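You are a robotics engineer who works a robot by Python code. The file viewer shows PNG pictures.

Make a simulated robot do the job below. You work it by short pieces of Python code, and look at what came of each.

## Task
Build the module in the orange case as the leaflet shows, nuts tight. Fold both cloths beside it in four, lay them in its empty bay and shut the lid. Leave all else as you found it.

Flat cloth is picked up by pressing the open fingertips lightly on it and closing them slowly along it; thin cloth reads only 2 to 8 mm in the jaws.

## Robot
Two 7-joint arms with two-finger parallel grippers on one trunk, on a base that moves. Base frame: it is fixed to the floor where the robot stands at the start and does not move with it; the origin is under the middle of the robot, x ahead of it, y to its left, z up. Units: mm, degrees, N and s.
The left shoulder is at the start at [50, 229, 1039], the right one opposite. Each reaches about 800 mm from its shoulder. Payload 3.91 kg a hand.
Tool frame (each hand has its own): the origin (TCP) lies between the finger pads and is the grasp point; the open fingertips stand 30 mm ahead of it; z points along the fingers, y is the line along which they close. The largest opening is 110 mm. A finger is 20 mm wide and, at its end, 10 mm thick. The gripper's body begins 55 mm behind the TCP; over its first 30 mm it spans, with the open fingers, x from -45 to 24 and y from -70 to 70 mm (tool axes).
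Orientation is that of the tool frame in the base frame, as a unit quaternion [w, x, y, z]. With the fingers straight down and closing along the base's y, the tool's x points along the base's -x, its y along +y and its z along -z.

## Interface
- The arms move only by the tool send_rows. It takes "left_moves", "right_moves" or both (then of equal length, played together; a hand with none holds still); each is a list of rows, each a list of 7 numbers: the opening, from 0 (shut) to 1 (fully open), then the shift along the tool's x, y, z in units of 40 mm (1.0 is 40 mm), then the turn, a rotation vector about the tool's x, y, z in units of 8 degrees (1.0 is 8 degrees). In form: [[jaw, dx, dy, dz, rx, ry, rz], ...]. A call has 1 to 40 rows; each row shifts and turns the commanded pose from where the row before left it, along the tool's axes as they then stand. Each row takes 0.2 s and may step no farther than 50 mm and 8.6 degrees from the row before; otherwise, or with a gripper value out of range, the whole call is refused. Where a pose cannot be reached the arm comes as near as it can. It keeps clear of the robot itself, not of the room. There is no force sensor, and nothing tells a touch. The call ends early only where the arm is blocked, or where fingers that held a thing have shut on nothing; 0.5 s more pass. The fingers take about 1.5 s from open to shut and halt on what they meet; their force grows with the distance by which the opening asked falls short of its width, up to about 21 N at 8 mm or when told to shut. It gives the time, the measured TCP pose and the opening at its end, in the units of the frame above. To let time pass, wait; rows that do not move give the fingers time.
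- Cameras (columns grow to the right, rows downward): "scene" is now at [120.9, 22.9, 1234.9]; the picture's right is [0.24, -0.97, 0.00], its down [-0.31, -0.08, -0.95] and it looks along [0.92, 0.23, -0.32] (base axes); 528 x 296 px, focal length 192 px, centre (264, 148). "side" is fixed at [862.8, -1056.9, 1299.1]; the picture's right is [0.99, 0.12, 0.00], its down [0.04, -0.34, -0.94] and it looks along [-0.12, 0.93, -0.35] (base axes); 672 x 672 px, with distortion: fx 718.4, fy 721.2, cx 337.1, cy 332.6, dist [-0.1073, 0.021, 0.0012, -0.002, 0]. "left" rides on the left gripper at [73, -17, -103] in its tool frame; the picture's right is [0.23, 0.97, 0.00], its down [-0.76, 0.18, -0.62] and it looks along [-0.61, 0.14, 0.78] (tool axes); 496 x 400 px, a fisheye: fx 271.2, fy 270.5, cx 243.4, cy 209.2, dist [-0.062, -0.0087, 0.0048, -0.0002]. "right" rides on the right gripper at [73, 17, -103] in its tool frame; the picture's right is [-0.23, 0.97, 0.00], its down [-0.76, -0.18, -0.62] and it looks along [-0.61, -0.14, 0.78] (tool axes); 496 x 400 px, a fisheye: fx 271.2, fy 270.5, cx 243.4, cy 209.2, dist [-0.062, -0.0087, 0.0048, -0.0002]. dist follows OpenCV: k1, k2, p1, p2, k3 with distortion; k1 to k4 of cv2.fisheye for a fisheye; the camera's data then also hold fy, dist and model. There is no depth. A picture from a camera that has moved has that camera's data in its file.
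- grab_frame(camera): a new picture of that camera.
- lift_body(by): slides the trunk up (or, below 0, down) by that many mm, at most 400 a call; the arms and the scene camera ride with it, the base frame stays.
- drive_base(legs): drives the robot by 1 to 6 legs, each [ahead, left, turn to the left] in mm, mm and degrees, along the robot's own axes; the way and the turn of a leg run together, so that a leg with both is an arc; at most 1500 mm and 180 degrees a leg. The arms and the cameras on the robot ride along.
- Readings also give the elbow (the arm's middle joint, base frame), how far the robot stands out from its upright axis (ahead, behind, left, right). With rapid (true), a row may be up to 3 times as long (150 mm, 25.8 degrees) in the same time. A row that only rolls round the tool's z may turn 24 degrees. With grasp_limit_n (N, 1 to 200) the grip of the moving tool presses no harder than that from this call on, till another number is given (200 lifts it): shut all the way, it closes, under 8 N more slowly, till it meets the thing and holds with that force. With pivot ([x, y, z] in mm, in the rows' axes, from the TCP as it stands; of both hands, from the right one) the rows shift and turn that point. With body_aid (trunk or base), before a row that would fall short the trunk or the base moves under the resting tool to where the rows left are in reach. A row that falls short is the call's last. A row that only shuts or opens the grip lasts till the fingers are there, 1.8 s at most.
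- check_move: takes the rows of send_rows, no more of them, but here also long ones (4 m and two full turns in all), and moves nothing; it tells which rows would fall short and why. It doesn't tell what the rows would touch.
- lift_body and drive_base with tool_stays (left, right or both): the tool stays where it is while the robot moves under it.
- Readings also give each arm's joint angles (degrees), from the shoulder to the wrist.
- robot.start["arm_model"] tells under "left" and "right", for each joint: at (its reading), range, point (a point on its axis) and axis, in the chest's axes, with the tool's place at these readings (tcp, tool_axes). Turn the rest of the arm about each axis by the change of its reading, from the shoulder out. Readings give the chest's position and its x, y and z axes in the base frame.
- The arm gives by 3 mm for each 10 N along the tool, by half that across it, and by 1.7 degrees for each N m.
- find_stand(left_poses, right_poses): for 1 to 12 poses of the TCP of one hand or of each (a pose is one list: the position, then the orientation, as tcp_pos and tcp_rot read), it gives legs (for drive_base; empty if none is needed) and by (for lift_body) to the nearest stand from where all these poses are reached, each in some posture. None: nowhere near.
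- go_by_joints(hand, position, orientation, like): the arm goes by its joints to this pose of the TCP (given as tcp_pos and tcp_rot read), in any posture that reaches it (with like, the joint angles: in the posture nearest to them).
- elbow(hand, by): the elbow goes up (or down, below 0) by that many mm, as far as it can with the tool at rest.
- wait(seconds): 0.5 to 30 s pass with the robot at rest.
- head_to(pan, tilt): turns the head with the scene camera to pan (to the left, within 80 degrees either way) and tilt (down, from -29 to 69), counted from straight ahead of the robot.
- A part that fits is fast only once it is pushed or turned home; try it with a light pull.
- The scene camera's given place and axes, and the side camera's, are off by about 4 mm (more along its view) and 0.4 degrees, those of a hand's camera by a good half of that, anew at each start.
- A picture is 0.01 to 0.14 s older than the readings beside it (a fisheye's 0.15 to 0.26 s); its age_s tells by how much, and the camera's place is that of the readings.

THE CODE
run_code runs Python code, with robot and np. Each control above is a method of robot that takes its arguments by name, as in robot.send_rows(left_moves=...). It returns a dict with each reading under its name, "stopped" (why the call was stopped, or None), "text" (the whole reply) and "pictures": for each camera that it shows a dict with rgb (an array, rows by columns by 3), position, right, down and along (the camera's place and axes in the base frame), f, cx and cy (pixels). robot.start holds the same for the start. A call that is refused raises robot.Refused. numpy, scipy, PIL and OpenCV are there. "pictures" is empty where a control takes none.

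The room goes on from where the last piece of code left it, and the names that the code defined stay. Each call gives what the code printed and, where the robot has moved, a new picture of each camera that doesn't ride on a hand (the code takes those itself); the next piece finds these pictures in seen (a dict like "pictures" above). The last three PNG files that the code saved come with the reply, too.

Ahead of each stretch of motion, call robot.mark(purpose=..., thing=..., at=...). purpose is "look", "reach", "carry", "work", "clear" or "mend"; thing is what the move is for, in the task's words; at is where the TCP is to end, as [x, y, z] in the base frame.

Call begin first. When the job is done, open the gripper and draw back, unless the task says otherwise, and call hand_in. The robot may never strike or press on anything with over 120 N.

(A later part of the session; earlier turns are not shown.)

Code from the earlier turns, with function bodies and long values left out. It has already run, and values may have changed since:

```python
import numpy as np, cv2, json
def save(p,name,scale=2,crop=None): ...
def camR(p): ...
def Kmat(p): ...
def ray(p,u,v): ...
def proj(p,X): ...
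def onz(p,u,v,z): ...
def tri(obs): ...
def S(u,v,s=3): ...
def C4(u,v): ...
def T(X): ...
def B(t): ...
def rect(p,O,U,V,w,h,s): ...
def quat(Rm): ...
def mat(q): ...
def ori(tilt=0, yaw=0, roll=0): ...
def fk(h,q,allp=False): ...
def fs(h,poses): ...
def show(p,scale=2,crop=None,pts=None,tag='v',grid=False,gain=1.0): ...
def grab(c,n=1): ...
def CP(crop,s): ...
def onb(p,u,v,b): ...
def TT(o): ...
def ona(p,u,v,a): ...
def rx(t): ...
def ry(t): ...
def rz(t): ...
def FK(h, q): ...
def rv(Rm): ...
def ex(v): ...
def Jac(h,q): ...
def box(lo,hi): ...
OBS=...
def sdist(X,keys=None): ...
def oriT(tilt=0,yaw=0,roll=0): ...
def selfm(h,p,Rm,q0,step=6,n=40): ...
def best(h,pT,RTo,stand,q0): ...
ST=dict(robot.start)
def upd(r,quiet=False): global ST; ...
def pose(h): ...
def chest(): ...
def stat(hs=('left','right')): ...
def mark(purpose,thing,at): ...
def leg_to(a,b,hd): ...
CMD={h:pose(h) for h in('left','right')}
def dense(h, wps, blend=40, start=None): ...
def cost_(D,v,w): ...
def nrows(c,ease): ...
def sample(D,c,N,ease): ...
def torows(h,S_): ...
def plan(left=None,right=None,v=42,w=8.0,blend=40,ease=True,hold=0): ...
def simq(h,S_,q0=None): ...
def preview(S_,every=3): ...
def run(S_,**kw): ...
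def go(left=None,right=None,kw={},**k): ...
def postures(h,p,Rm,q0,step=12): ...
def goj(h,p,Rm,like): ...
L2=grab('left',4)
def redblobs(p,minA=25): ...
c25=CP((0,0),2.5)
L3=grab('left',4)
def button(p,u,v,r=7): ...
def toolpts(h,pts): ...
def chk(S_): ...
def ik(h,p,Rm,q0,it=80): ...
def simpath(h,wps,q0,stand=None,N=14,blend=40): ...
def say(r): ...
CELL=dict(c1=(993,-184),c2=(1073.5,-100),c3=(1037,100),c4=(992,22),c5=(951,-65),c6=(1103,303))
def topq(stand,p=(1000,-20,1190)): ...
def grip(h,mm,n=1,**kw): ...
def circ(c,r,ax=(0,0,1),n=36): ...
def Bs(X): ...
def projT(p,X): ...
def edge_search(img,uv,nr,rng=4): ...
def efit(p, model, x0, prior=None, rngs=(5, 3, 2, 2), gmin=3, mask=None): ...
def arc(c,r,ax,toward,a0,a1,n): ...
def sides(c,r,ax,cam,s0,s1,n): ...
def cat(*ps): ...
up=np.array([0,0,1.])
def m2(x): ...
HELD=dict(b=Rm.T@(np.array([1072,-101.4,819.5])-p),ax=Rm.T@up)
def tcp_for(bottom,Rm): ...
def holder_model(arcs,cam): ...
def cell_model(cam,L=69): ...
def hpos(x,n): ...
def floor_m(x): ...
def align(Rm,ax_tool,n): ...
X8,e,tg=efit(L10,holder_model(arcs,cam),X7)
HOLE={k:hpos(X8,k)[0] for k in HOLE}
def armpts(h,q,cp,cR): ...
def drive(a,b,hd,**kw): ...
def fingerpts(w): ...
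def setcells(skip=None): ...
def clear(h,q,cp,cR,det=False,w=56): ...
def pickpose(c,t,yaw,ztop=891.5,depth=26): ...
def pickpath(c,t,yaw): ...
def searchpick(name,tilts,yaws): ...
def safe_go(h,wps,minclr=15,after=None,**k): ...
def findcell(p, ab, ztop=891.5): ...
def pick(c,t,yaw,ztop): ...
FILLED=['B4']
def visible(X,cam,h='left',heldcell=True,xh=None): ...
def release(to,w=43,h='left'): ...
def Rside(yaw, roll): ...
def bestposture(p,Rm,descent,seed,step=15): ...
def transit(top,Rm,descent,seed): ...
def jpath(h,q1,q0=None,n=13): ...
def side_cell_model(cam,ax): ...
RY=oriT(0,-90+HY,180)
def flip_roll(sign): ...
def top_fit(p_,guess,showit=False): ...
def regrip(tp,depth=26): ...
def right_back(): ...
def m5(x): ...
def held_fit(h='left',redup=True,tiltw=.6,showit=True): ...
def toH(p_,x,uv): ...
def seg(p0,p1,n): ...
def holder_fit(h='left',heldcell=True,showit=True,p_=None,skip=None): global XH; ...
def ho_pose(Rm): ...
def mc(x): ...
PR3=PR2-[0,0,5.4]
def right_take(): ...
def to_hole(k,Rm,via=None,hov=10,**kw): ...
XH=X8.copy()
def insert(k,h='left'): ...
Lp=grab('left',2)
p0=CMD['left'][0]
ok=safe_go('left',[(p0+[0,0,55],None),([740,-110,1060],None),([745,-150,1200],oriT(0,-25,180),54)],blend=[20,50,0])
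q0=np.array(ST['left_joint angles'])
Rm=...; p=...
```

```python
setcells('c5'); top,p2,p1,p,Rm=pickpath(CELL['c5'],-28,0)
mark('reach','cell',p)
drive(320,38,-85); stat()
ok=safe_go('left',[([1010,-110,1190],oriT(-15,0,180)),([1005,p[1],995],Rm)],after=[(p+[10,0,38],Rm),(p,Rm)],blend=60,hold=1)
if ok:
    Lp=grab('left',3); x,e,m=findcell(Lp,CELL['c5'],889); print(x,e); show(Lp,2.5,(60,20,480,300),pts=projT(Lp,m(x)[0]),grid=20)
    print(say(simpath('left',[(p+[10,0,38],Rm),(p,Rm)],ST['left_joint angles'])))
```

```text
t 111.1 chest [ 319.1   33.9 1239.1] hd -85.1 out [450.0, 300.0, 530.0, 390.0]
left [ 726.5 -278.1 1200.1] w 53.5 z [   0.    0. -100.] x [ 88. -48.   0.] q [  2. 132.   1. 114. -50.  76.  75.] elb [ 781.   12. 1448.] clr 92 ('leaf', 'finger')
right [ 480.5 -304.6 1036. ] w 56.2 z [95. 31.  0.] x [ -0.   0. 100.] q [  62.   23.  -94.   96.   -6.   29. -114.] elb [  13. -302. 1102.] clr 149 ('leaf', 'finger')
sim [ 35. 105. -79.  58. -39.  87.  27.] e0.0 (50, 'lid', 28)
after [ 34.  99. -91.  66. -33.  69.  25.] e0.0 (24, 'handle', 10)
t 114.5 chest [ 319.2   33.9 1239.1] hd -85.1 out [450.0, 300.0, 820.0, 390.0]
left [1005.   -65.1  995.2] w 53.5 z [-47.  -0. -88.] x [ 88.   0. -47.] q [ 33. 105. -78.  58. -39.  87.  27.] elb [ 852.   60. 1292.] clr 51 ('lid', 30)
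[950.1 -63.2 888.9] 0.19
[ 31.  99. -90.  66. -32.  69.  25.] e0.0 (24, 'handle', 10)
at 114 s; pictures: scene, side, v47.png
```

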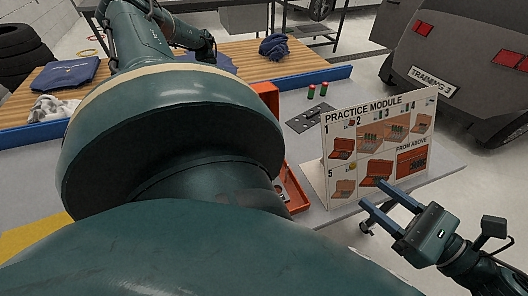

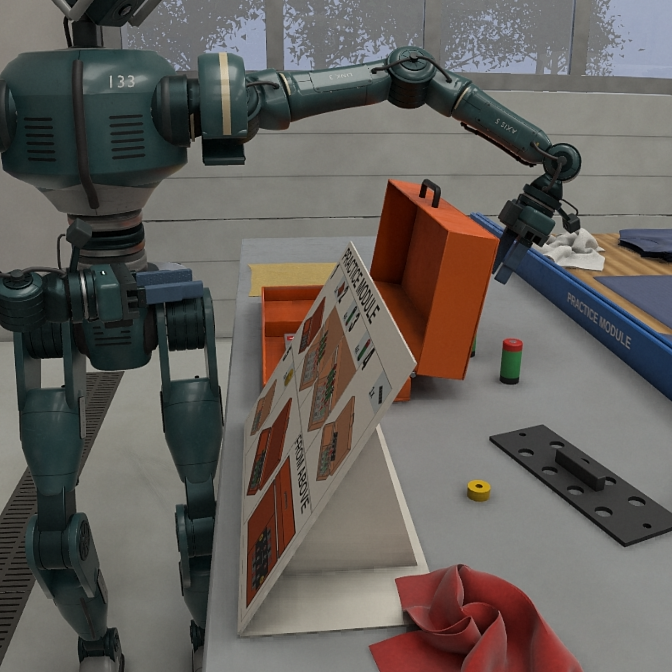

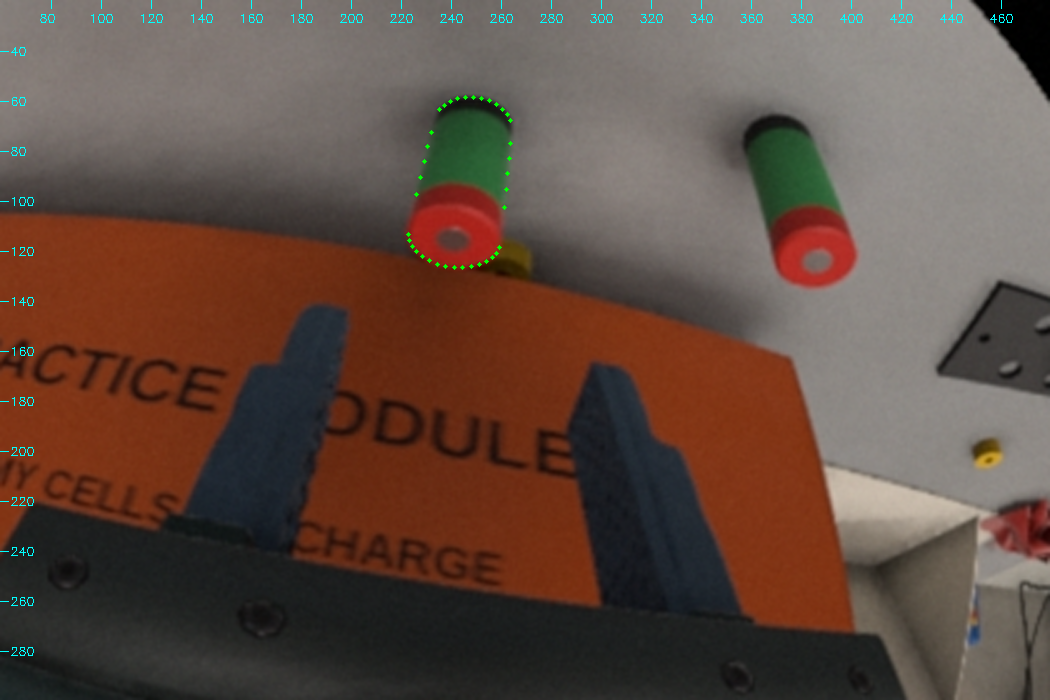

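```python
def pick(c,t,yaw,ztop,appr=(0,0,35)):
    p,Rm=pickpose(c,t,yaw,ztop); p=p-Rm[:,1]*1.1
    go(left=[(p+np.array(appr),Rm,54),(p,Rm,54)],v=30,blend=15)
    if np.linalg.norm(pose('left')[0]-p)>3.5: print('OFF, not closing'); stat(['left']); return False
    grip('left',0,2)
    HELD['b']=Rm.T@(np.array([c[0],c[1],ztop-68.3])-p); HELD['ax']=Rm.T@up
    held_fit(); stat(['left']); return True
pick(x[:2],-28,0,889.5,(10,0,38)); Ln=grab('left',5); show(Ln,4,(170,60,400,260),grid=10,gain=1.5)
```

```text
left width 31.1
held [ -5.5   2.6 -47.1   0.8] 0.11 tool [25.5  1.3 63.4] [-45.4  -0.7 -89.1]
t 117.0 chest [ 319.    33.9 1239.1] hd -85.1 out [450.0, 300.0, 770.0, 390.0]
left [958.3 -62.4 891.5] w 31.1 z [-47.  -0. -88.] x [ 88.   0. -47.] q [ 30. 100. -89.  67. -32.  68.  24.] elb [ 858.   46. 1266.] clr 23 ('lid', 30)
at 117 s; pictures: scene, side, v48.png, v49.png
```

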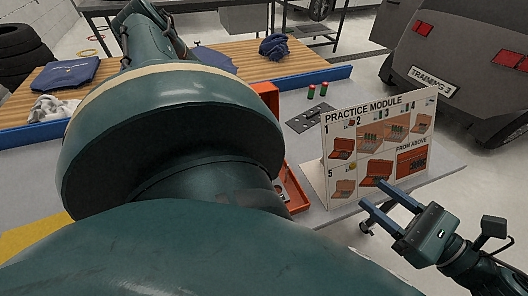

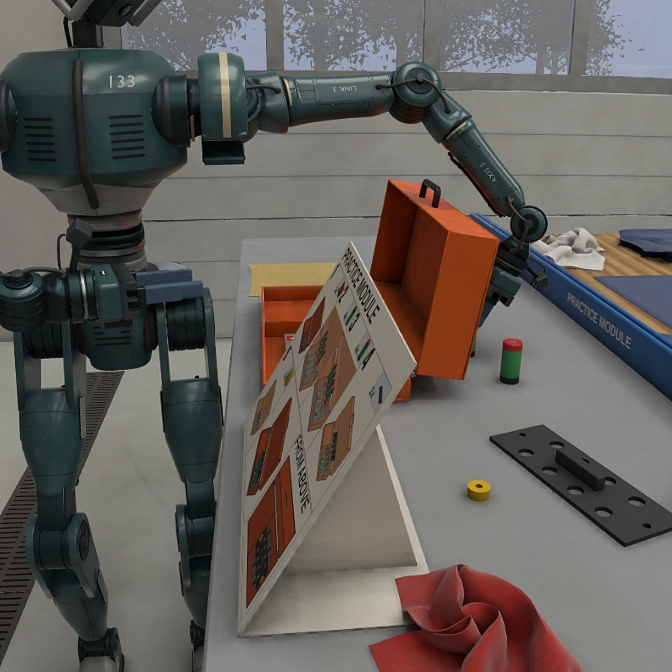

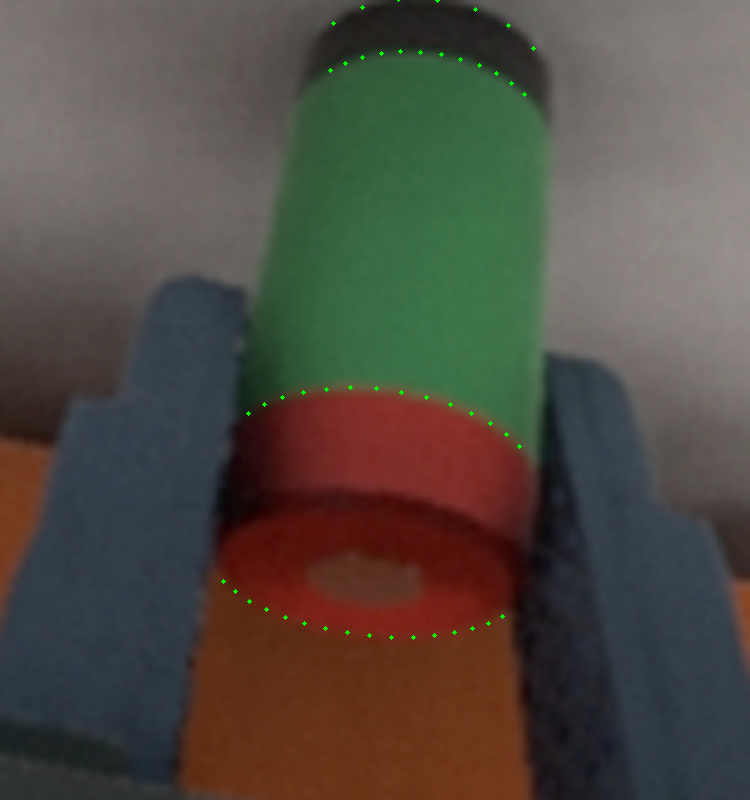

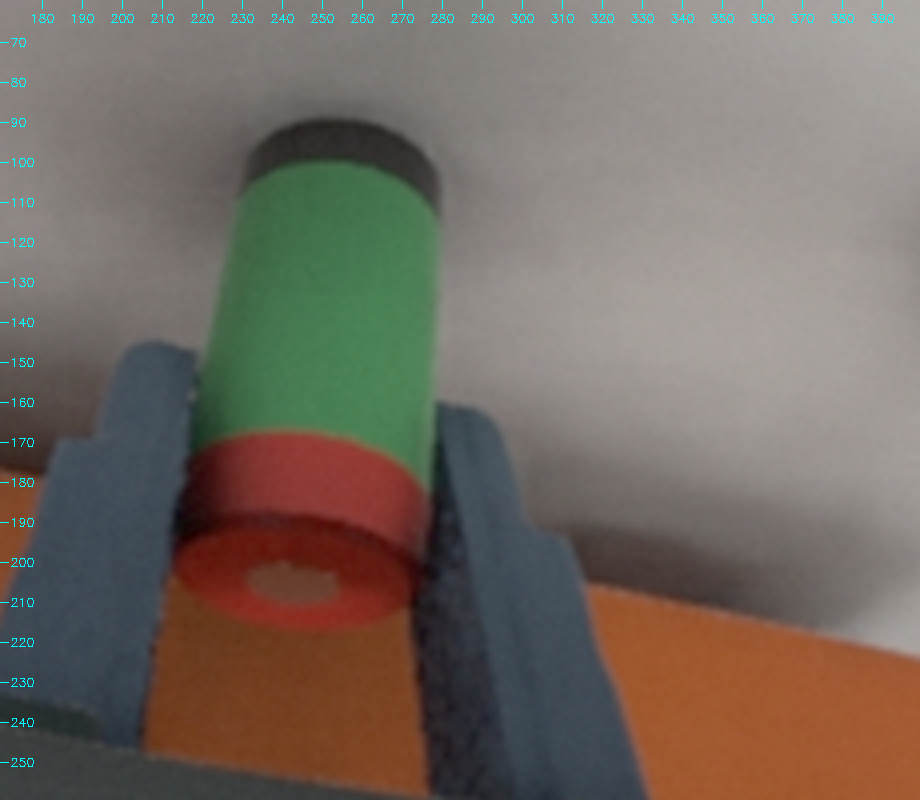

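```python
del CELL['c5']; setcells()
p,Rp=CMD['left']; H=HOLE['F1']
for yaw in [-10,-25,-40]:
    Rm=align(rz(np.radians(yaw))@Rp,HELD['ax'],up); hv=tcp_for(H+[0,0,10],Rm)
    via=[(p+[25,0,55],Rp),([1020,-100,1220],Rp),([740,-130,1220],Rm),([695,-110,1030],Rm)]
    r=simpath('left',via+[(hv+[0,0,65],Rm),(hv,Rm)],ST['left_joint angles'],blend=[20,60,60,30,20,0]); print(yaw,say(r),say(simpath('left',[(hv-[0,0,32],Rm)],r[0])))
```

```text
-10 [ 22. 119. -89. 137. -67.  30.  63.] e0.0 (8, 'studL', 'finger') [ 20. 113. -90. 133. -71.  26.  66.] e0.0 (8, 'studL', 'finger')
-25 [ 18. 117. -81. 137. -74.  37.  60.] e0.0 (17, 'studL', 'finger') [ 16. 110. -82. 133. -79.  34.  64.] e0.0 (12, 'lid', 37)
-40 [ 15. 114. -74. 138. -81.  43.  58.] e2.1 (17, 'studL', 'finger') [ 13. 108. -75. 134. -86.  42.  61.] e0.0 (13, 'studL', 'finger')
at 117 s; pictures: none, as the robot has not moved
```

```python
XH=X8.copy(); Rm=align(rz(np.radians(-25))@Rp,HELD['ax'],np.array([-.005,.005,1])); hv=tcp_for(H+[0,0,11],Rm)
via=[(p+[25,0,55],Rp),([1020,-100,1220],Rp),([740,-130,1220],Rm),([695,-110,1030],Rm)]
mark('carry','cell into its socket',hv-[0,0,32])
ok=safe_go('left',via+[(hv+[0,0,65],Rm),(hv,Rm)],minclr=10,blend=[20,60,60,30,20,0],hold=2)
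if ok:
    held_fit(showit=False); holder_fit(skip='F1'); p,Rm=pose('left'); print(p+Rm@HELD['b'],hpos(XH,'F1')[0])
```

```text
sim [ 19. 117. -82. 137. -75.  36.  61.] e0.4 (16, 'studL', 'finger')
t 122.3 chest [ 319.2   33.9 1239.9] hd -85.1 out [450.0, 300.0, 580.0, 390.0]
left [681.1 -27.6 926.2] w 31.1 z [-40.  19. -89.] x [ 81. -38. -45.] q [ 16. 117. -80. 137. -74.  35.  61.] elb [ 833.   60. 1359.] clr 17 ('studL', 'finger')
held [ -5.5   2.8 -46.8   1.1] 0.18 tool [25.3  1.5 63.8] [-45.1  -0.7 -89.2]
holder [702.61, -99.69, 848.05, -0.84, -0.41, 1.13, 16.73] 0.13 76
[675.4 -26.3 857.8] [675.1 -25.2 846.8]
at 122 s; pictures: scene, side, v50.png
```

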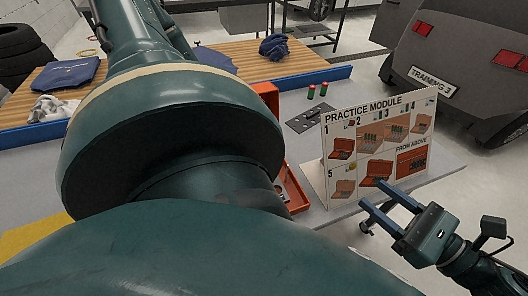

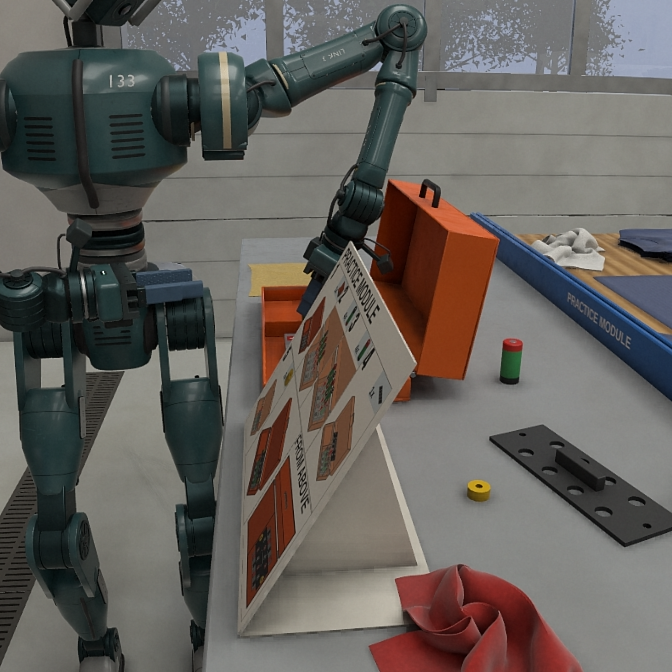

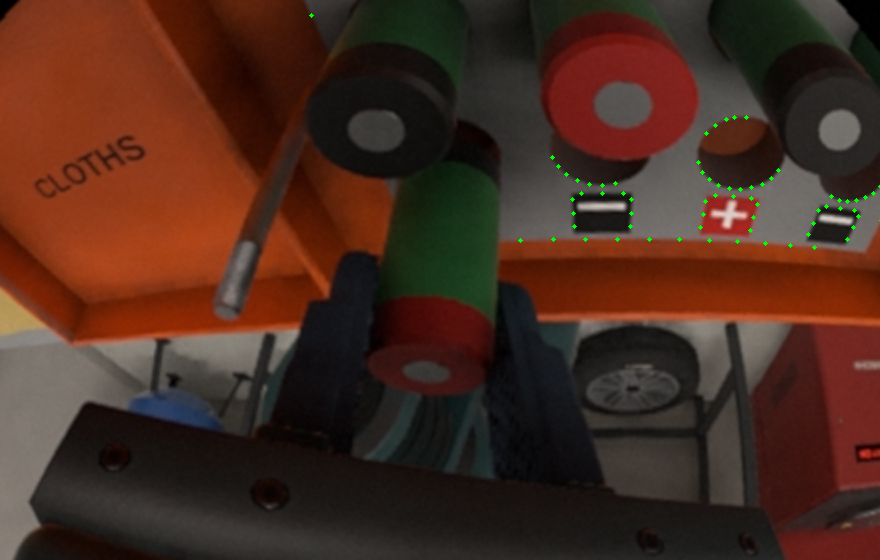

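```python
ok=insert('F1')
if ok: release([681,-27,960],w=41)
stat(['left']); Lp=grab('left',2); show(Lp,2,(30,0,470,280))
```

```text
bottom now [675.4 -26.3 857.8] hole [675.1 -25.2 846.8] err [-0.1 -0.  -0. ]
entry lag [-0.1 -0.1 -0.1]
left off by [-0.2 -0.5  5.2] 0.3 deg
seat lag [-0.2 -0.5  5.2] depth 18.34967357949563
width 41.2
t 125.5 chest [ 318.6   34.3 1239.8] hd -85.1 out [450.0, 300.0, 590.0, 390.0]
left [680.3 -26.8 895.6] w 41.2 z [-40.  19. -89.] x [ 81. -38. -45.] q [ 14. 111. -80. 134. -79.  32.  64.] elb [ 846.   49. 1331.] clr 15 ('studL', 'finger')
at 126 s; pictures: scene, side, v51.png
```

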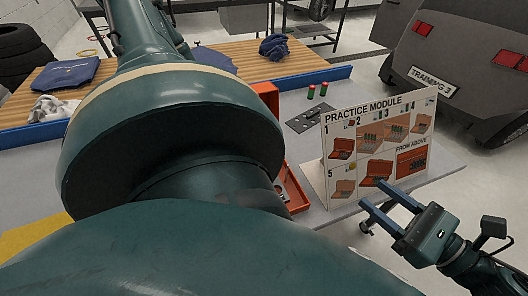

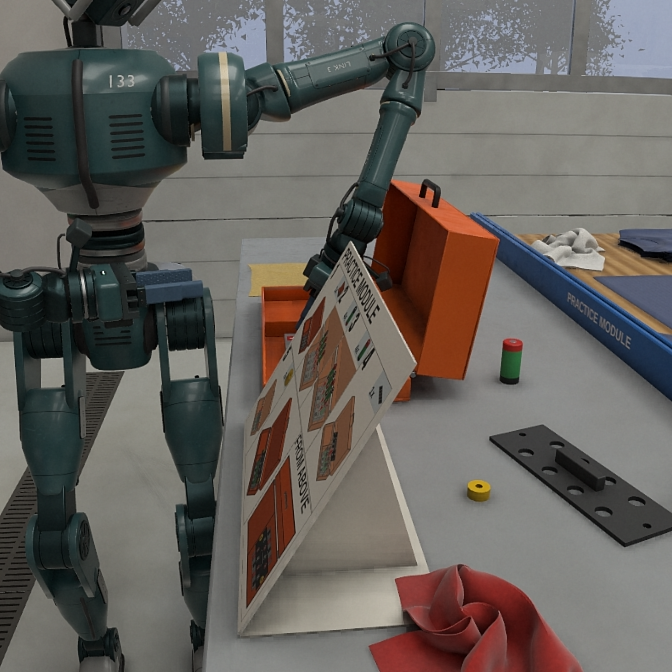

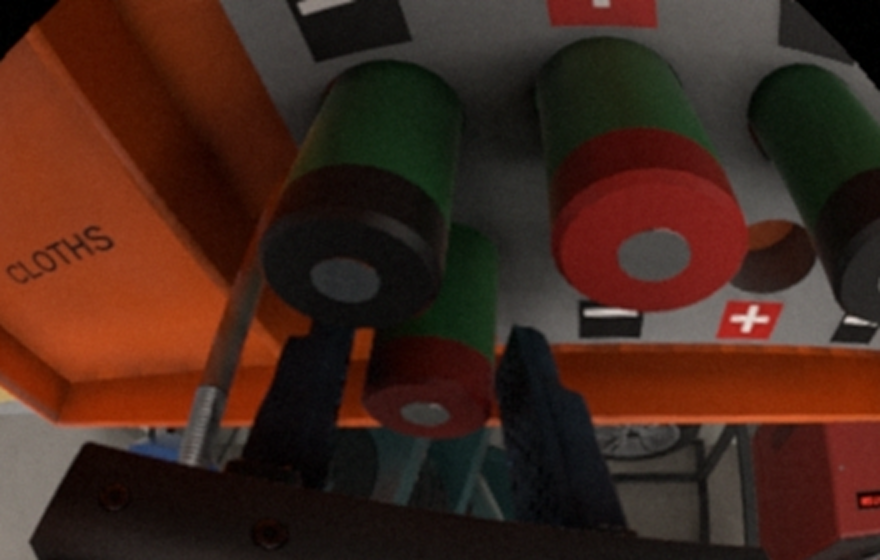

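```python
p0,R0_=CMD['left']
ok=safe_go('left',[(p0+[0,0,60],None),([700,-110,1040],None),([745,-130,1205],oriT(-8,-10,180),54)],blend=[20,50,0],minclr=10)
OBS['front1']=box([659,-42,849],[693,-9,899])
CELL.update(c7=(1131,-560),c8=(1134,-640))
cpS1=np.array([318.4,135.5,1239.]); cRS1=rz(np.radians(-81.1))
HO_r=cRS1.T@(np.array([620,-150,1030.])-cpS1); print(HO_r)
q0=np.array(ST['left_joint angles'])
for stand in [(320,-270,-85,1239),(320,-330,-85,1239),(320,-330,-72,1239)]:
    print(stand); q=q0; cR=rz(np.radians(stand[2])); ho=np.array([stand[0],stand[1],1239])+cR@HO_r; Rh=rz(np.radians(stand[2]+81.1))@RY
    def step(name,wp,**k):
        global q
        r=simpath('left',wp,q,stand,**k); q=r[0]; print('  ',name,say(r))
    setcells('c1'); top,p2,p1,p,Rm=pickpath(CELL['c1'],-12,-30)
    step('over',[([1010,-300,1190],Rm),([1010,p[1],1000],Rm)],blend=50); step('c1',[(p+[4,0,38],Rm),(p,Rm)],blend=20)
    step('ho',[(p+[10,0,60],Rm),([1000,-260,1220],Rm),(ho+[100,0,190],Rh),(ho+[0,0,38],Rh)],blend=50)
    for yaw in [-60,0]:
        qk=q; H=HOLE['F2']; Ri=oriT(0,yaw,180)
        step('F2',[(ho+[60,0,190],Rh),([800,-330,1220],Ri),([730,-120,1200],Ri),([H[0],H[1],1000],Ri),([H[0],H[1],899],Ri)],blend=50); q=qk
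```

```text
sim [ 38. 145. -36. 128. -40.  80.  73.] e0.0 (14, 'studL', 'finger')
t 127.9 chest [ 318.8   34.2 1239.1] hd -85.1 out [450.0, 300.0, 530.0, 390.0]
left [ 744.3 -130.1 1205.7] w 53.3 z [-14.   2. -99.] x [ 98. -17. -14.] q [ 47. 134. -34. 128. -47.  89.  83.] elb [ 767.  166. 1392.] clr 147 ('lid', 'finger')
[ 328.7  253.8 -209. ]
(320, -270, -85, 1239)
   over [  74.  131. -102.   77.  -74.   81.   -3.] e0.0 (26, 'lid', 30)
   c1 [  84.  126. -123.   73.  -75.   68.   -3.] e0.0 (17, 'lid', 12)
   ho [-28. 134.  21. 133. -69.  55.  68.] e0.0 (25, 'lid', 30)
   F2 [  43.  145. -145.  133.   63.  -13. -170.] e288.0 (-1, 'back', 'finger')
   F2 [ -24.   92. -121.  130.  -67.  -62.   41.] e292.4 (-34, 'leaf', 9)
(320, -330, -85, 1239)
   over [  81.  136. -104.   72.  -79.   85.  -11.] e0.0 (26, 'lid', 30)
   c1 [  93.  133. -122.   68.  -83.   74.  -11.] e0.0 (7, 'lid', 12)
   ho [-28. 134.  21. 133. -68.  55.  68.] e0.0 (23, 'lid', 12)
   F2 [ -30.   82. -124.  119.  -70.  -71.  -13.] e293.6 (-51, 'leaf', 4)
   F2 [ -30.   82. -123.  119.  -71.  -71.   47.] e293.3 (-51, 'leaf', 4)
(320, -330, -72, 1239)
   over [ 58. 119. -93.  76. -67.  76.  -6.] e0.0 (26, 'lid', 30)
   c1 [  63.  110. -113.   73.  -63.   60.   -7.] e0.0 (23, 'lid', 13)
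   ho [-29. 133.  21. 133. -69.  56.  68.] e0.0 (6, 'leaf', 'finger')
   F2 [-51. 101. -90. 128. -69. -56. -22.] e437.3 (7, 'back', 'finger')
   F2 [  18.  113. -145.  128.  -72.  -35.   28.] e282.4 (-30, 'leaf', 9)
at 128 s; pictures: scene, side
```

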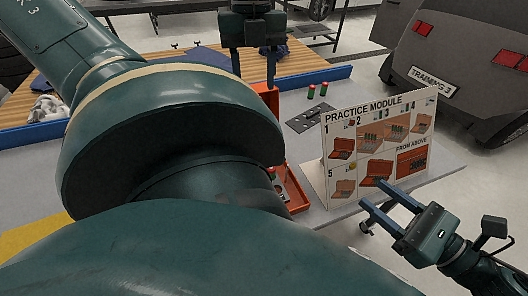

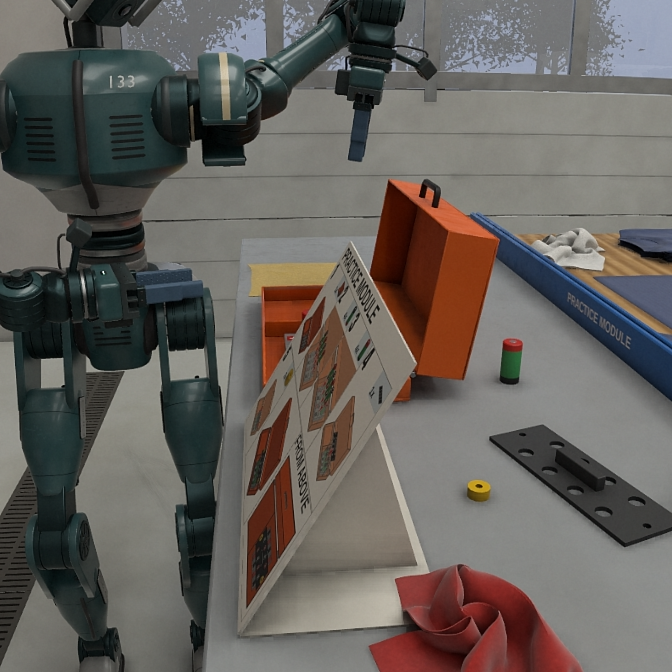

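```python
setcells('c1'); q0=ST['left_joint angles']
for t in [-8,-13]:
    for yaw in [0,20,40]:
        top,p2,p1,p,Rm=pickpath(CELL['c1'],t,yaw)
        r1=simpath('left',[([1015,-150,1190],Rm),([1015,p[1],1000],Rm)],q0,blend=60); r2=simpath('left',[(p+[6,0,38],Rm),(p,Rm)],r1[0],blend=20)
        print(t,yaw,say(r1),'|',say(r2))
```

```text
-8 0 [ 30.  99. -54.  68. -67.  77.  52.] e0.0 (37, 'lid', 28) | [ 26.  92. -62.  67. -65.  63.  52.] e0.0 (20, 'handle', 9)
-8 20 [ 29. 102. -56.  70. -63.  72.  71.] e0.0 (29, 'lid', 28) | [ 26.  94. -64.  69. -62.  59.  70.] e0.0 (22, 'handle', 10)
-8 40 [ 28. 104. -57.  73. -59.  67.  90.] e0.0 (21, 'lid', 20) | [ 25.  95. -65.  71. -59.  54.  90.] e0.0 (19, 'lid', 21)
-13 0 [ 28.  97. -50.  62. -64.  82.  49.] e0.0 (43, 'lid', 28) | [ 23.  89. -57.  60. -62.  69.  47.] e0.0 (15, 'handle', 9)
-13 20 [ 30. 100. -56.  65. -58.  76.  67.] e0.0 (34, 'lid', 28) | [ 26.  92. -64.  63. -55.  63.  64.] e0.0 (19, 'handle', 9)
-13 40 [ 31. 103. -61.  70. -54.  68.  85.] e0.0 (24, 'lid', 20) | [ 28.  95. -70.  68. -51.  55.  82.] e0.0 (21, 'handle', 10)
at 128 s; pictures: none, as the robot has not moved
```

```python
top,p2,p1,p,Rm=pickpath(CELL['c1'],-11,10)
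mark('reach','cell',p)
ok=safe_go('left',[([1015,-150,1190],Rm),([1015,p[1]+3,1000],Rm)],blend=60,hold=1)
if ok:
    r2=simpath('left',[(p+[6,0,38],Rm),(p,Rm)],ST['left_joint angles'],blend=20); print(say(r2))
    if r2[2][0]<28:
        upd(robot.elbow(hand='left',by=25)); stat(['left']); print(say(simpath('left',[(p+[6,0,38],Rm),(p,Rm)],ST['left_joint angles'],blend=20)))
    Lp=grab('left',3); x,e,m=findcell(Lp,CELL['c1'],889); print(x,e); show(Lp,2,pts=projT(Lp,m(x)[0]))
```

```text
sim [ 30. 100. -55.  66. -62.  77.  59.] e0.0 (35, 'lid', 28)
t 130.8 chest [ 319.1   34.2 1239.9] hd -85.1 out [450.0, 300.0, 790.0, 390.0]
left [1014.5 -181.3  999.7] w 53.3 z [-19.  -3. -98.] x [ 97.  17. -19.] q [ 28. 100. -53.  66. -62.  77.  59.] elb [ 858.   37. 1277.] clr 35 ('lid', 28)
[ 24.  91. -61.  64. -60.  64.  57.] e0.0 (19, 'handle', 9)
t 131.8 chest [ 318.9   34.  1239.7] hd -85.1 out [450.0, 300.0, 790.0, 390.0]
left [1014.3 -182.3 1000.5] w 53.3 z [-19.  -3. -98.] x [ 97.  17. -19.] q [ 12. 102. -44.  66. -55.  73.  57.] elb [ 856.   27. 1294.] clr 35 ('lid', 28)
[  9.  91. -46.  64. -59.  63.  57.] e0.0 (20, 'handle', 9)
[ 992.4 -183.2  889. ] 0.14
at 132 s; pictures: scene, side, v52.png
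```

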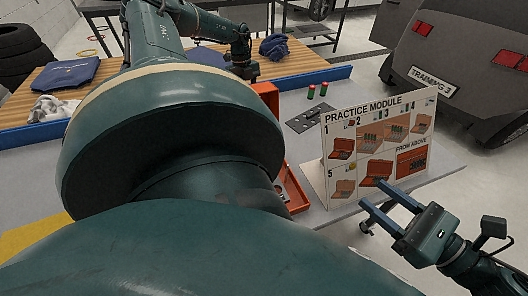

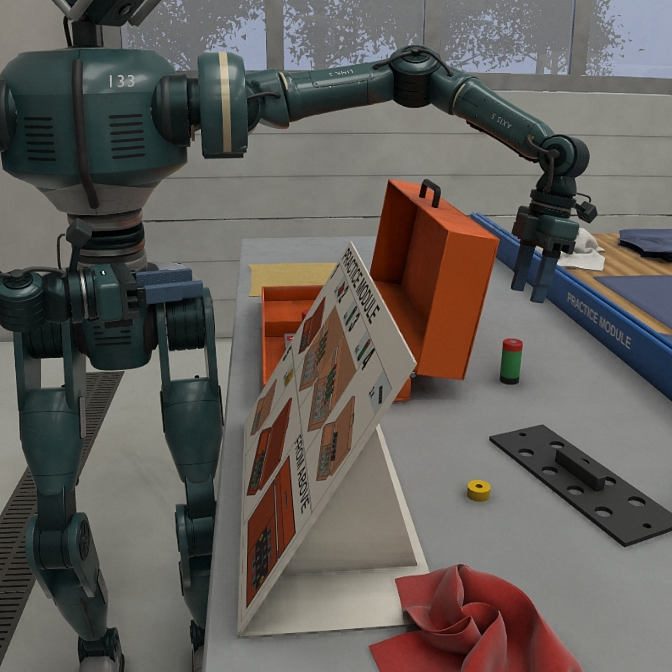

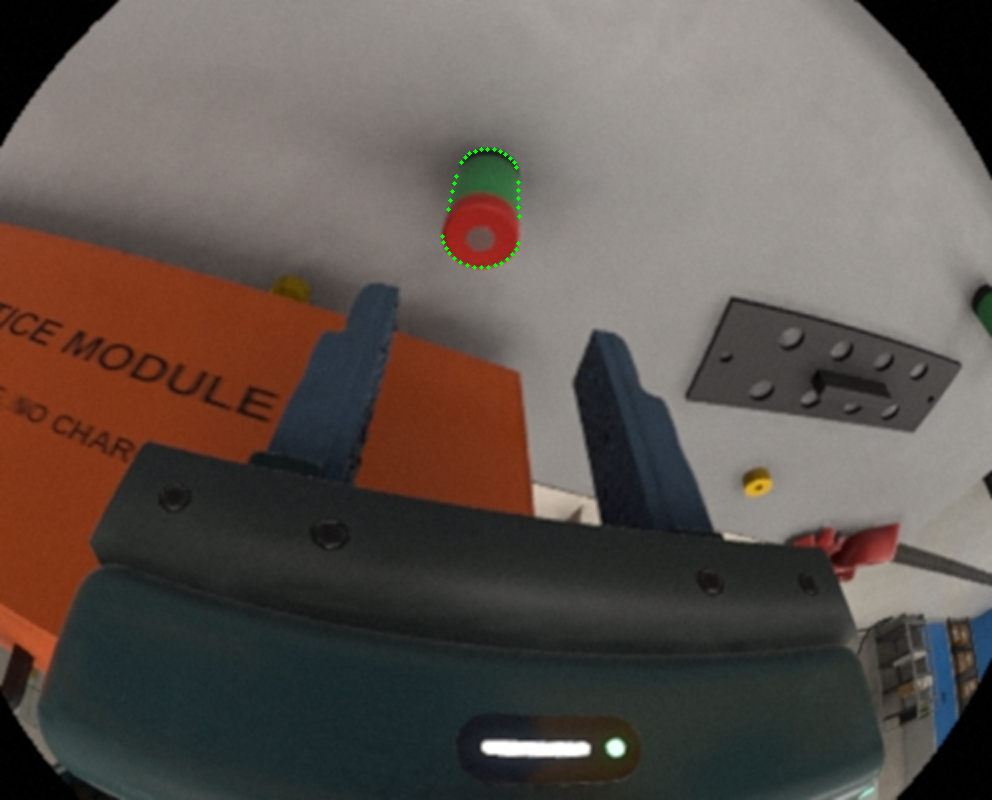

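```python
Lc1=Lp
ok=pick(x[:2],-11,10,889.5,(6,0,38)); del CELL['c1']; setcells()
cp,cR=chest(); dRb=cR@cRS1.T
def rebase(X): return cp+dRb@(np.array(X)-cpS1)*[1,1,0]+[0,0,X[2]-cp[2]]
HO=rebase([620,-150,1030.]); PR3=rebase(PR3); PR2=PR3.copy(); HY=22+np.degrees(np.arctan2(dRb[1,0],dRb[0,0])); Rr=Rside(HY,0); RY=oriT(0,-90+HY,180); print(HO,PR3,HY)
Rp=CMD['left'][1]; ph,Rq=ho_pose(Rp); p=CMD['left'][0]
wl=[(p+[10,0,60],Rp),([1005,p[1],1225],rz(np.radians(-15))@Rp),([760,-190,1225],rz(np.radians(-60))@Rp),(ph+[15,10,70],Rq),(ph,Rq)]
mark('carry','cell, to turn it over',ph)
ok=ok and safe_go('left',wl,blend=[20,70,70,30,0],hold=1)
```

```text
left width 31.0
held [ -1.    2.8 -19.2   1. ] 0.1 tool [12.   1.5 69.8] [-19.1  -0.7 -98.2]
t 134.1 chest [ 319.1   34.2 1239.7] hd -85.1 out [450.0, 300.0, 770.0, 390.0]
left [ 994.8 -181.8  893.6] w 31.0 z [-19.  -3. -98.] x [ 97.  17. -19.] q [  9.  92. -47.  65. -59.  62.  58.] elb [ 862.   18. 1238.] clr 20 ('handle', 9)
[ 599.9 -271.8 1030. ] [ 584.2 -272.  1030.6] 17.97529132764764
sim [-31. 139.  19. 125. -52.  58.  54.] e0.0 (30, 'lid', 28)
t 139.0 chest [ 319.    34.  1239.3] hd -85.1 out [450.0, 300.0, 520.0, 390.0]
left [ 600.5 -273.4 1067. ] w 31.0 z [ -5.  18. -98.] x [ 30. -94. -18.] q [-34. 135.  23. 125. -56.  61.  58.] elb [ 776. -117. 1416.] clr 50 ('leaf', 24)
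at 139 s; pictures: scene, side, v53.png
```

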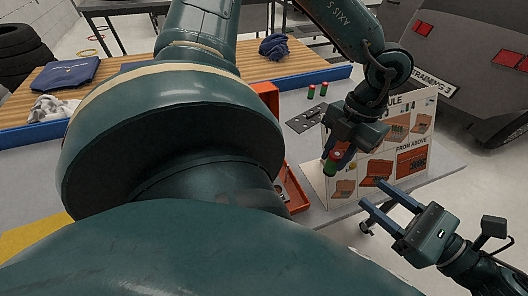

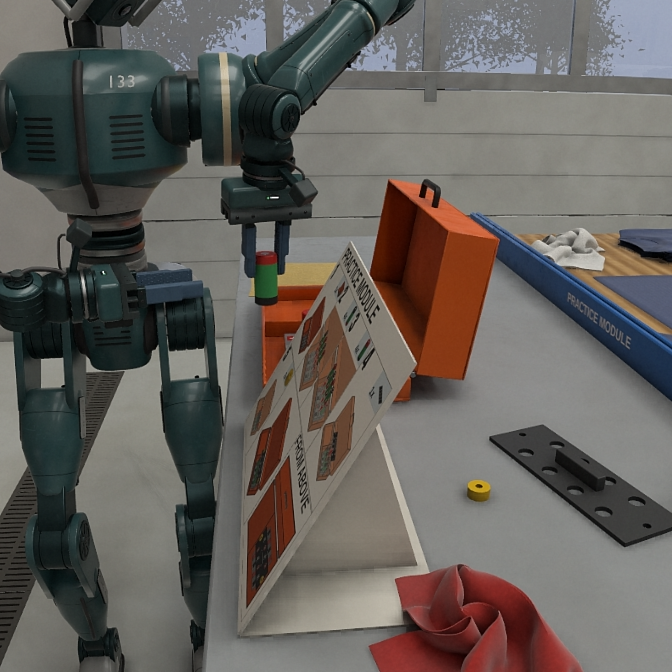

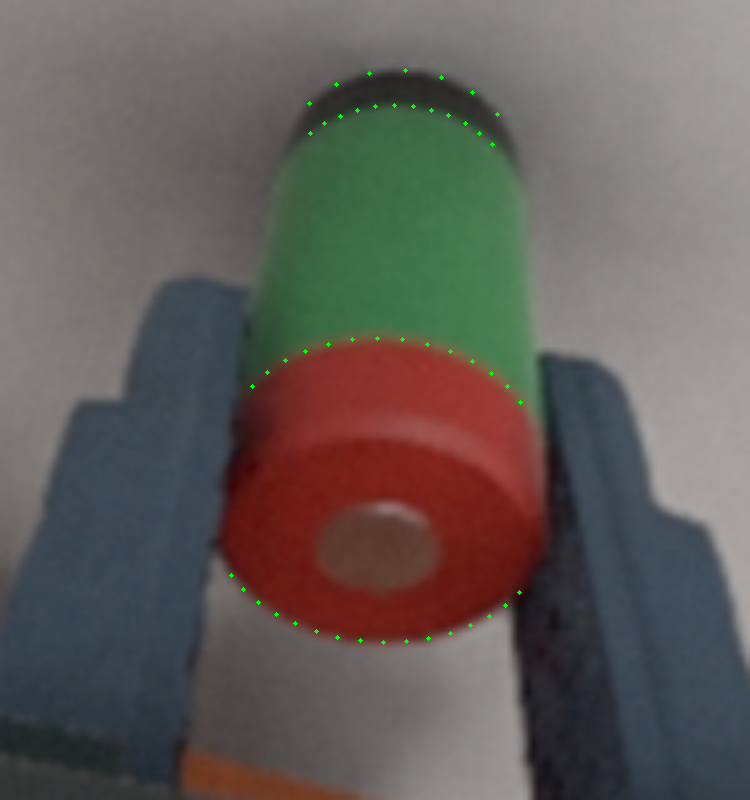

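```python
ok=right_take()
if ok:
    flip_roll(1); Lp=grab('left',5); tp=top_fit(Lp,HO+[0,0,35],False)
    ok=np.linalg.norm(tp-HO-[0,0,34.5])<7
if ok:
    regrip(tp,23); ok=29.5<ST['left_width']<33
if ok:
    right_back(); held_fit(redup=False,tiltw=.3); XH=X8.copy()
    ok=to_hole('F4',oriT(0,-55,180),via=[([650,-195,1060],oriT(0,-60,180))],blend=30,minclr=10)
    p,Rm=pose('left'); print(p+Rm@HELD['b'],hpos(XH,'F4')[0])
```

```text
right width 30.8
t 141.3 chest [ 319.    34.  1239.3] hd -85.1 out [440.0, 300.0, 520.0, 300.0]
left [ 600.6 -272.9 1066.7] w 31.0 z [ -5.  18. -98.] x [ 30. -93. -19.] q [-34. 135.  23. 125. -56.  61.  58.] elb [ 776. -117. 1416.] clr 50 ('leaf', 24)
right [ 585.1 -272.7 1030.4] w 30.8 z [95. 31.  0.] x [ -0.  -0. 100.] q [  60.    5.  -93.   85.   -9.   22. -112.] elb [ 110. -303. 1082.] clr 56 ('leaf', 'finger')
left width 53.8
t 146.0 chest [ 319.1   34.  1238.9] hd -85.1 out [420.0, 300.0, 520.0, 300.0]
left [ 599.5 -272.3 1122.1] w 53.8 z [  -0.    0. -100.] x [ 31. -95.  -0.] q [-19. 134.  23. 131. -58.  63.  62.] elb [ 779.  -66. 1439.] clr 82 ('leaf', 'finger')
right [ 584.5 -272.  1030.9] w 30.8 z [95. 31. -0.] x [  -0.   -0. -100.] q [  82.   -2. -121.   85.   60.   33.   20.] elb [ 147. -338. 1187.] clr 57 ('leaf', 'finger')
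top [ 598.9 -269.9 1064.3    8.7] 0.14
left width 30.6
t 148.1 chest [ 319.    34.  1239.4] hd -85.1 out [420.0, 300.0, 530.0, 300.0]
left [ 599.8 -270.3 1071.4] w 30.6 z [  -0.    0. -100.] x [ 31. -95.  -0.] q [-29. 132.  23. 133. -69.  57.  68.] elb [ 787.  -94. 1417.] clr 58 ('leaf', 'finger')
right [ 584.5 -271.8 1030.4] w 30.6 z [95. 31. -0.] x [  -0.   -0. -100.] q [  82.   -2. -121.   85.   60.   33.   20.] elb [ 147. -338. 1187.] clr 56 ('leaf', 'finger')
right width 55.6
held [ 0.5  6.8 -1.4  0.8] 0.14 tool [ 1.5  1.3 75.1] [  -1.4   -0.7 -100. ]
sim [ -16.  103.  -20.  140. -111.   58.   86.] e11.1 (15, 'back', 'finger')
after [ -22.   92.  -17.  136. -118.   63.   83.] e0.0 (7, 'back', 'finger')
NOT MOVED
[ 598.8 -272.1  995.8] [ 677.1 -176.1  848.9]
at 151 s; pictures: scene, side, v54.png
```

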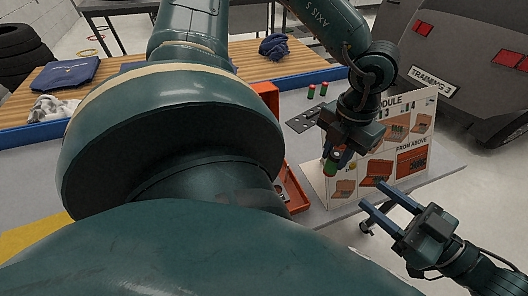

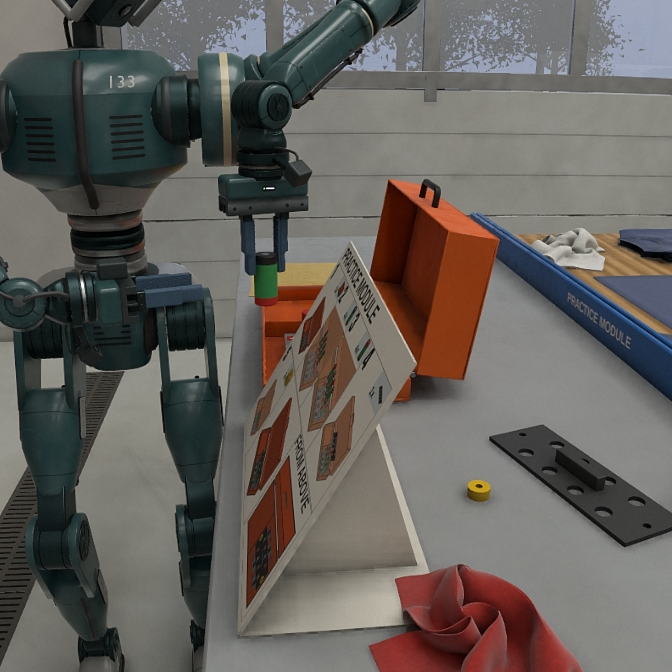

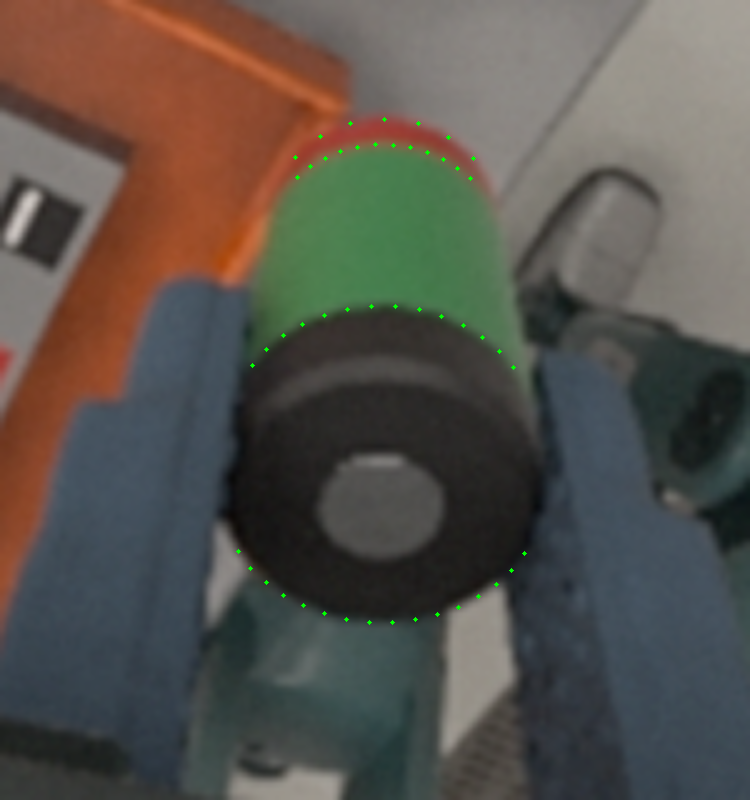

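```python
def clear(h,q,cp,cR,det=False,w=None):
    w=w or max(34,min(ST[h+'_width'],110)) 
    X,r=armpts(h,q,cp,cR); p,Rm=FK(h,q)[:2]; F=(p+fingerpts(w)@Rm.T)@cR.T+cp
    d=sdist(X); m={k:(v-r).min() for k,v in d.items()}
    df=sdist(F,[k for k in OBS if k not in('table','case')]); mf={k:v.min()+10 for k,v in df.items()}
    k=min(m,key=m.get); kf=min(mf,key=mf.get)
    if mf[kf]<m[k]: return (mf[kf],kf,'finger') if det else mf[kf]
    return (m[k],k,int((d[k]-r).argmin())) if det else m[k]
H=hpos(XH,'F4')[0]; Rm=align(oriT(0,-20,180),HELD['ax'],np.array([-.005,.005,1])); hv=tcp_for(H+[0,0,11],Rm)
mark('carry','cell into its socket',hv-[0,0,32])
ok=safe_go('left',[([620,-240,1040],oriT(0,-30,180)),([652,-205,975],Rm),(hv+[-2,-3,16],Rm),(hv,Rm)],after=[(hv-[0,0,33],Rm)],minclr=10,blend=[25,20,8,0],hold=2)
if ok: holder_fit(skip='F4'); p,Rm=pose('left'); print(p+Rm@HELD['b'],hpos(XH,'F4')[0])
```

```text
sim [ -31.  122.  -15.  140. -111.   38.  130.] e0.0 (27, 'back', 'finger')
after [ -42.  116.   -8.  136. -118.   40.  133.] e0.0 (23, 'back', 'finger')
t 153.3 chest [ 319.    34.1 1239.2] hd -85.1 out [450.0, 300.0, 570.0, 350.0]
left [ 675.8 -174.8  934.5] w 30.6 z [  -1.    0. -100.] x [ 94. -35.  -1.] q [ -32.  122.  -14.  140. -112.   38.  130.] elb [ 826.  -72. 1364.] clr 27 ('back', 'finger')
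holder [702.4, -100.44, 847.62, -0.36, -0.96, 0.45, 16.73] 0.18 113
[ 676.3 -176.3  859.4] [ 677.  -175.6  847.7]
at 153 s; pictures: scene, side, v55.png
```

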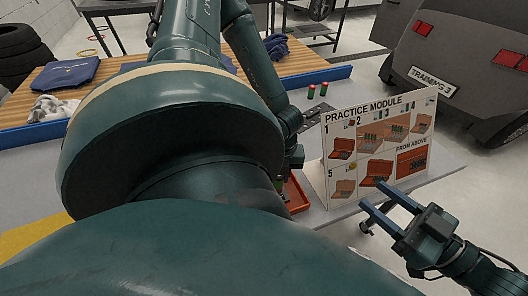

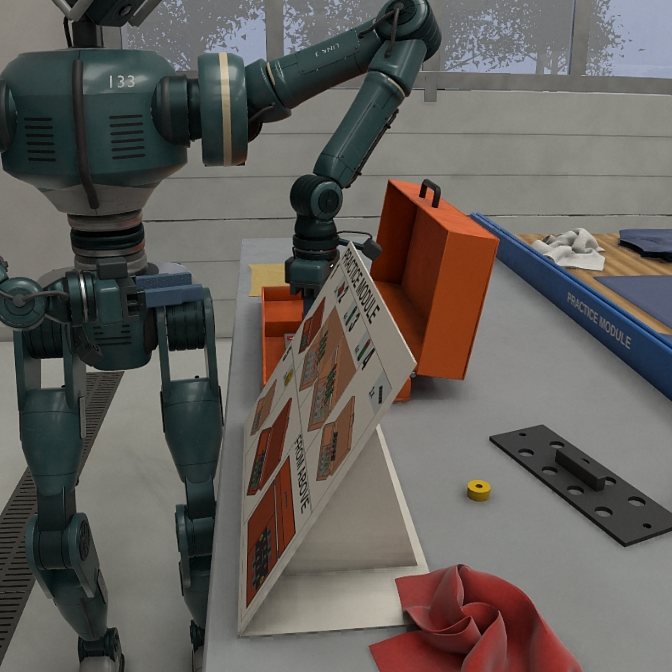

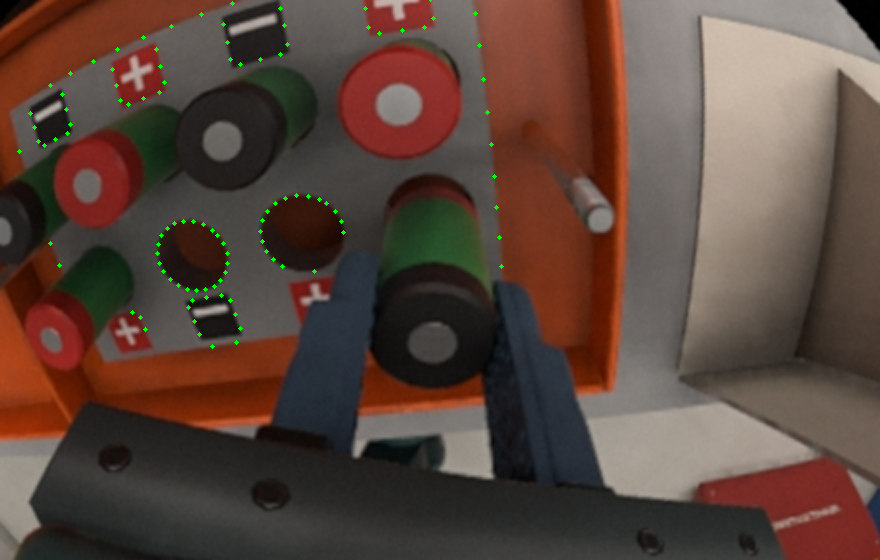

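```python
ok=insert('F4')
if ok: release([677,-176,950],w=42)
stat(); Lp=grab('left',2); show(Lp,2,(30,0,470,280))
c2_=CP((0,0),2)
for n,uv in dict(p1=(733,297),p2=(960,363),p3=(913,431),p4=(687,397)).items(): print(n,T(onz(Lc1,*c2_(*uv),825)))
print('nut1',T(onz(Lc1,*c2_(760,487),838)))
print([T(onz(L2,*c25(*uv),825)) for uv in [(945,383),(1147,393),(1126,467),(928,472)]])
```

```text
bottom now [ 676.3 -176.3  859.4] hole [ 677.  -175.6  847.7] err [-0.8 -0.2 -0. ]
entry lag [-1.1  0.2 -0.5]
left off by [-1.5 -0.3  3.3] 0.5 deg
seat lag [-1.5 -0.3  3.3] depth 20.155025718956153
width 41.6
t 156.6 chest [ 318.8   34.  1239.3] hd -85.1 out [450.0, 300.0, 580.0, 350.0]
left [ 676.  -174.4  902.6] w 41.6 z [  -0.    1. -100.] x [ 94. -35.  -0.] q [ -43.  116.   -7.  136. -118.   41.  133.] elb [ 839.  -78. 1326.] clr 23 ('back', 'finger')
right [ 479.9 -305.9 1030.8] w 55.6 z [95. 31. -0.] x [   0.   -0. -100.] q [  88.   14. -128.   95.   55.   42.   22.] elb [  65. -344. 1217.] clr 147 ('leaf', 'finger')
p1 [ 991.4 -350.8  825. ]
p2 [1071.2 -609.2  825. ]
p3 [ 981.8 -641.6  825. ]
p4 [ 902.9 -379.5  825. ]
nut1 [ 851.5 -512.2  838. ]
[array([ 993.4, -348.1,  825. ]), array([1074.1, -605.1,  825. ]), array([ 986.1, -636.3,  825. ]), array([ 905.8, -376.2,  825. ])]
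at 157 s; pictures: scene, side, v56.png
```

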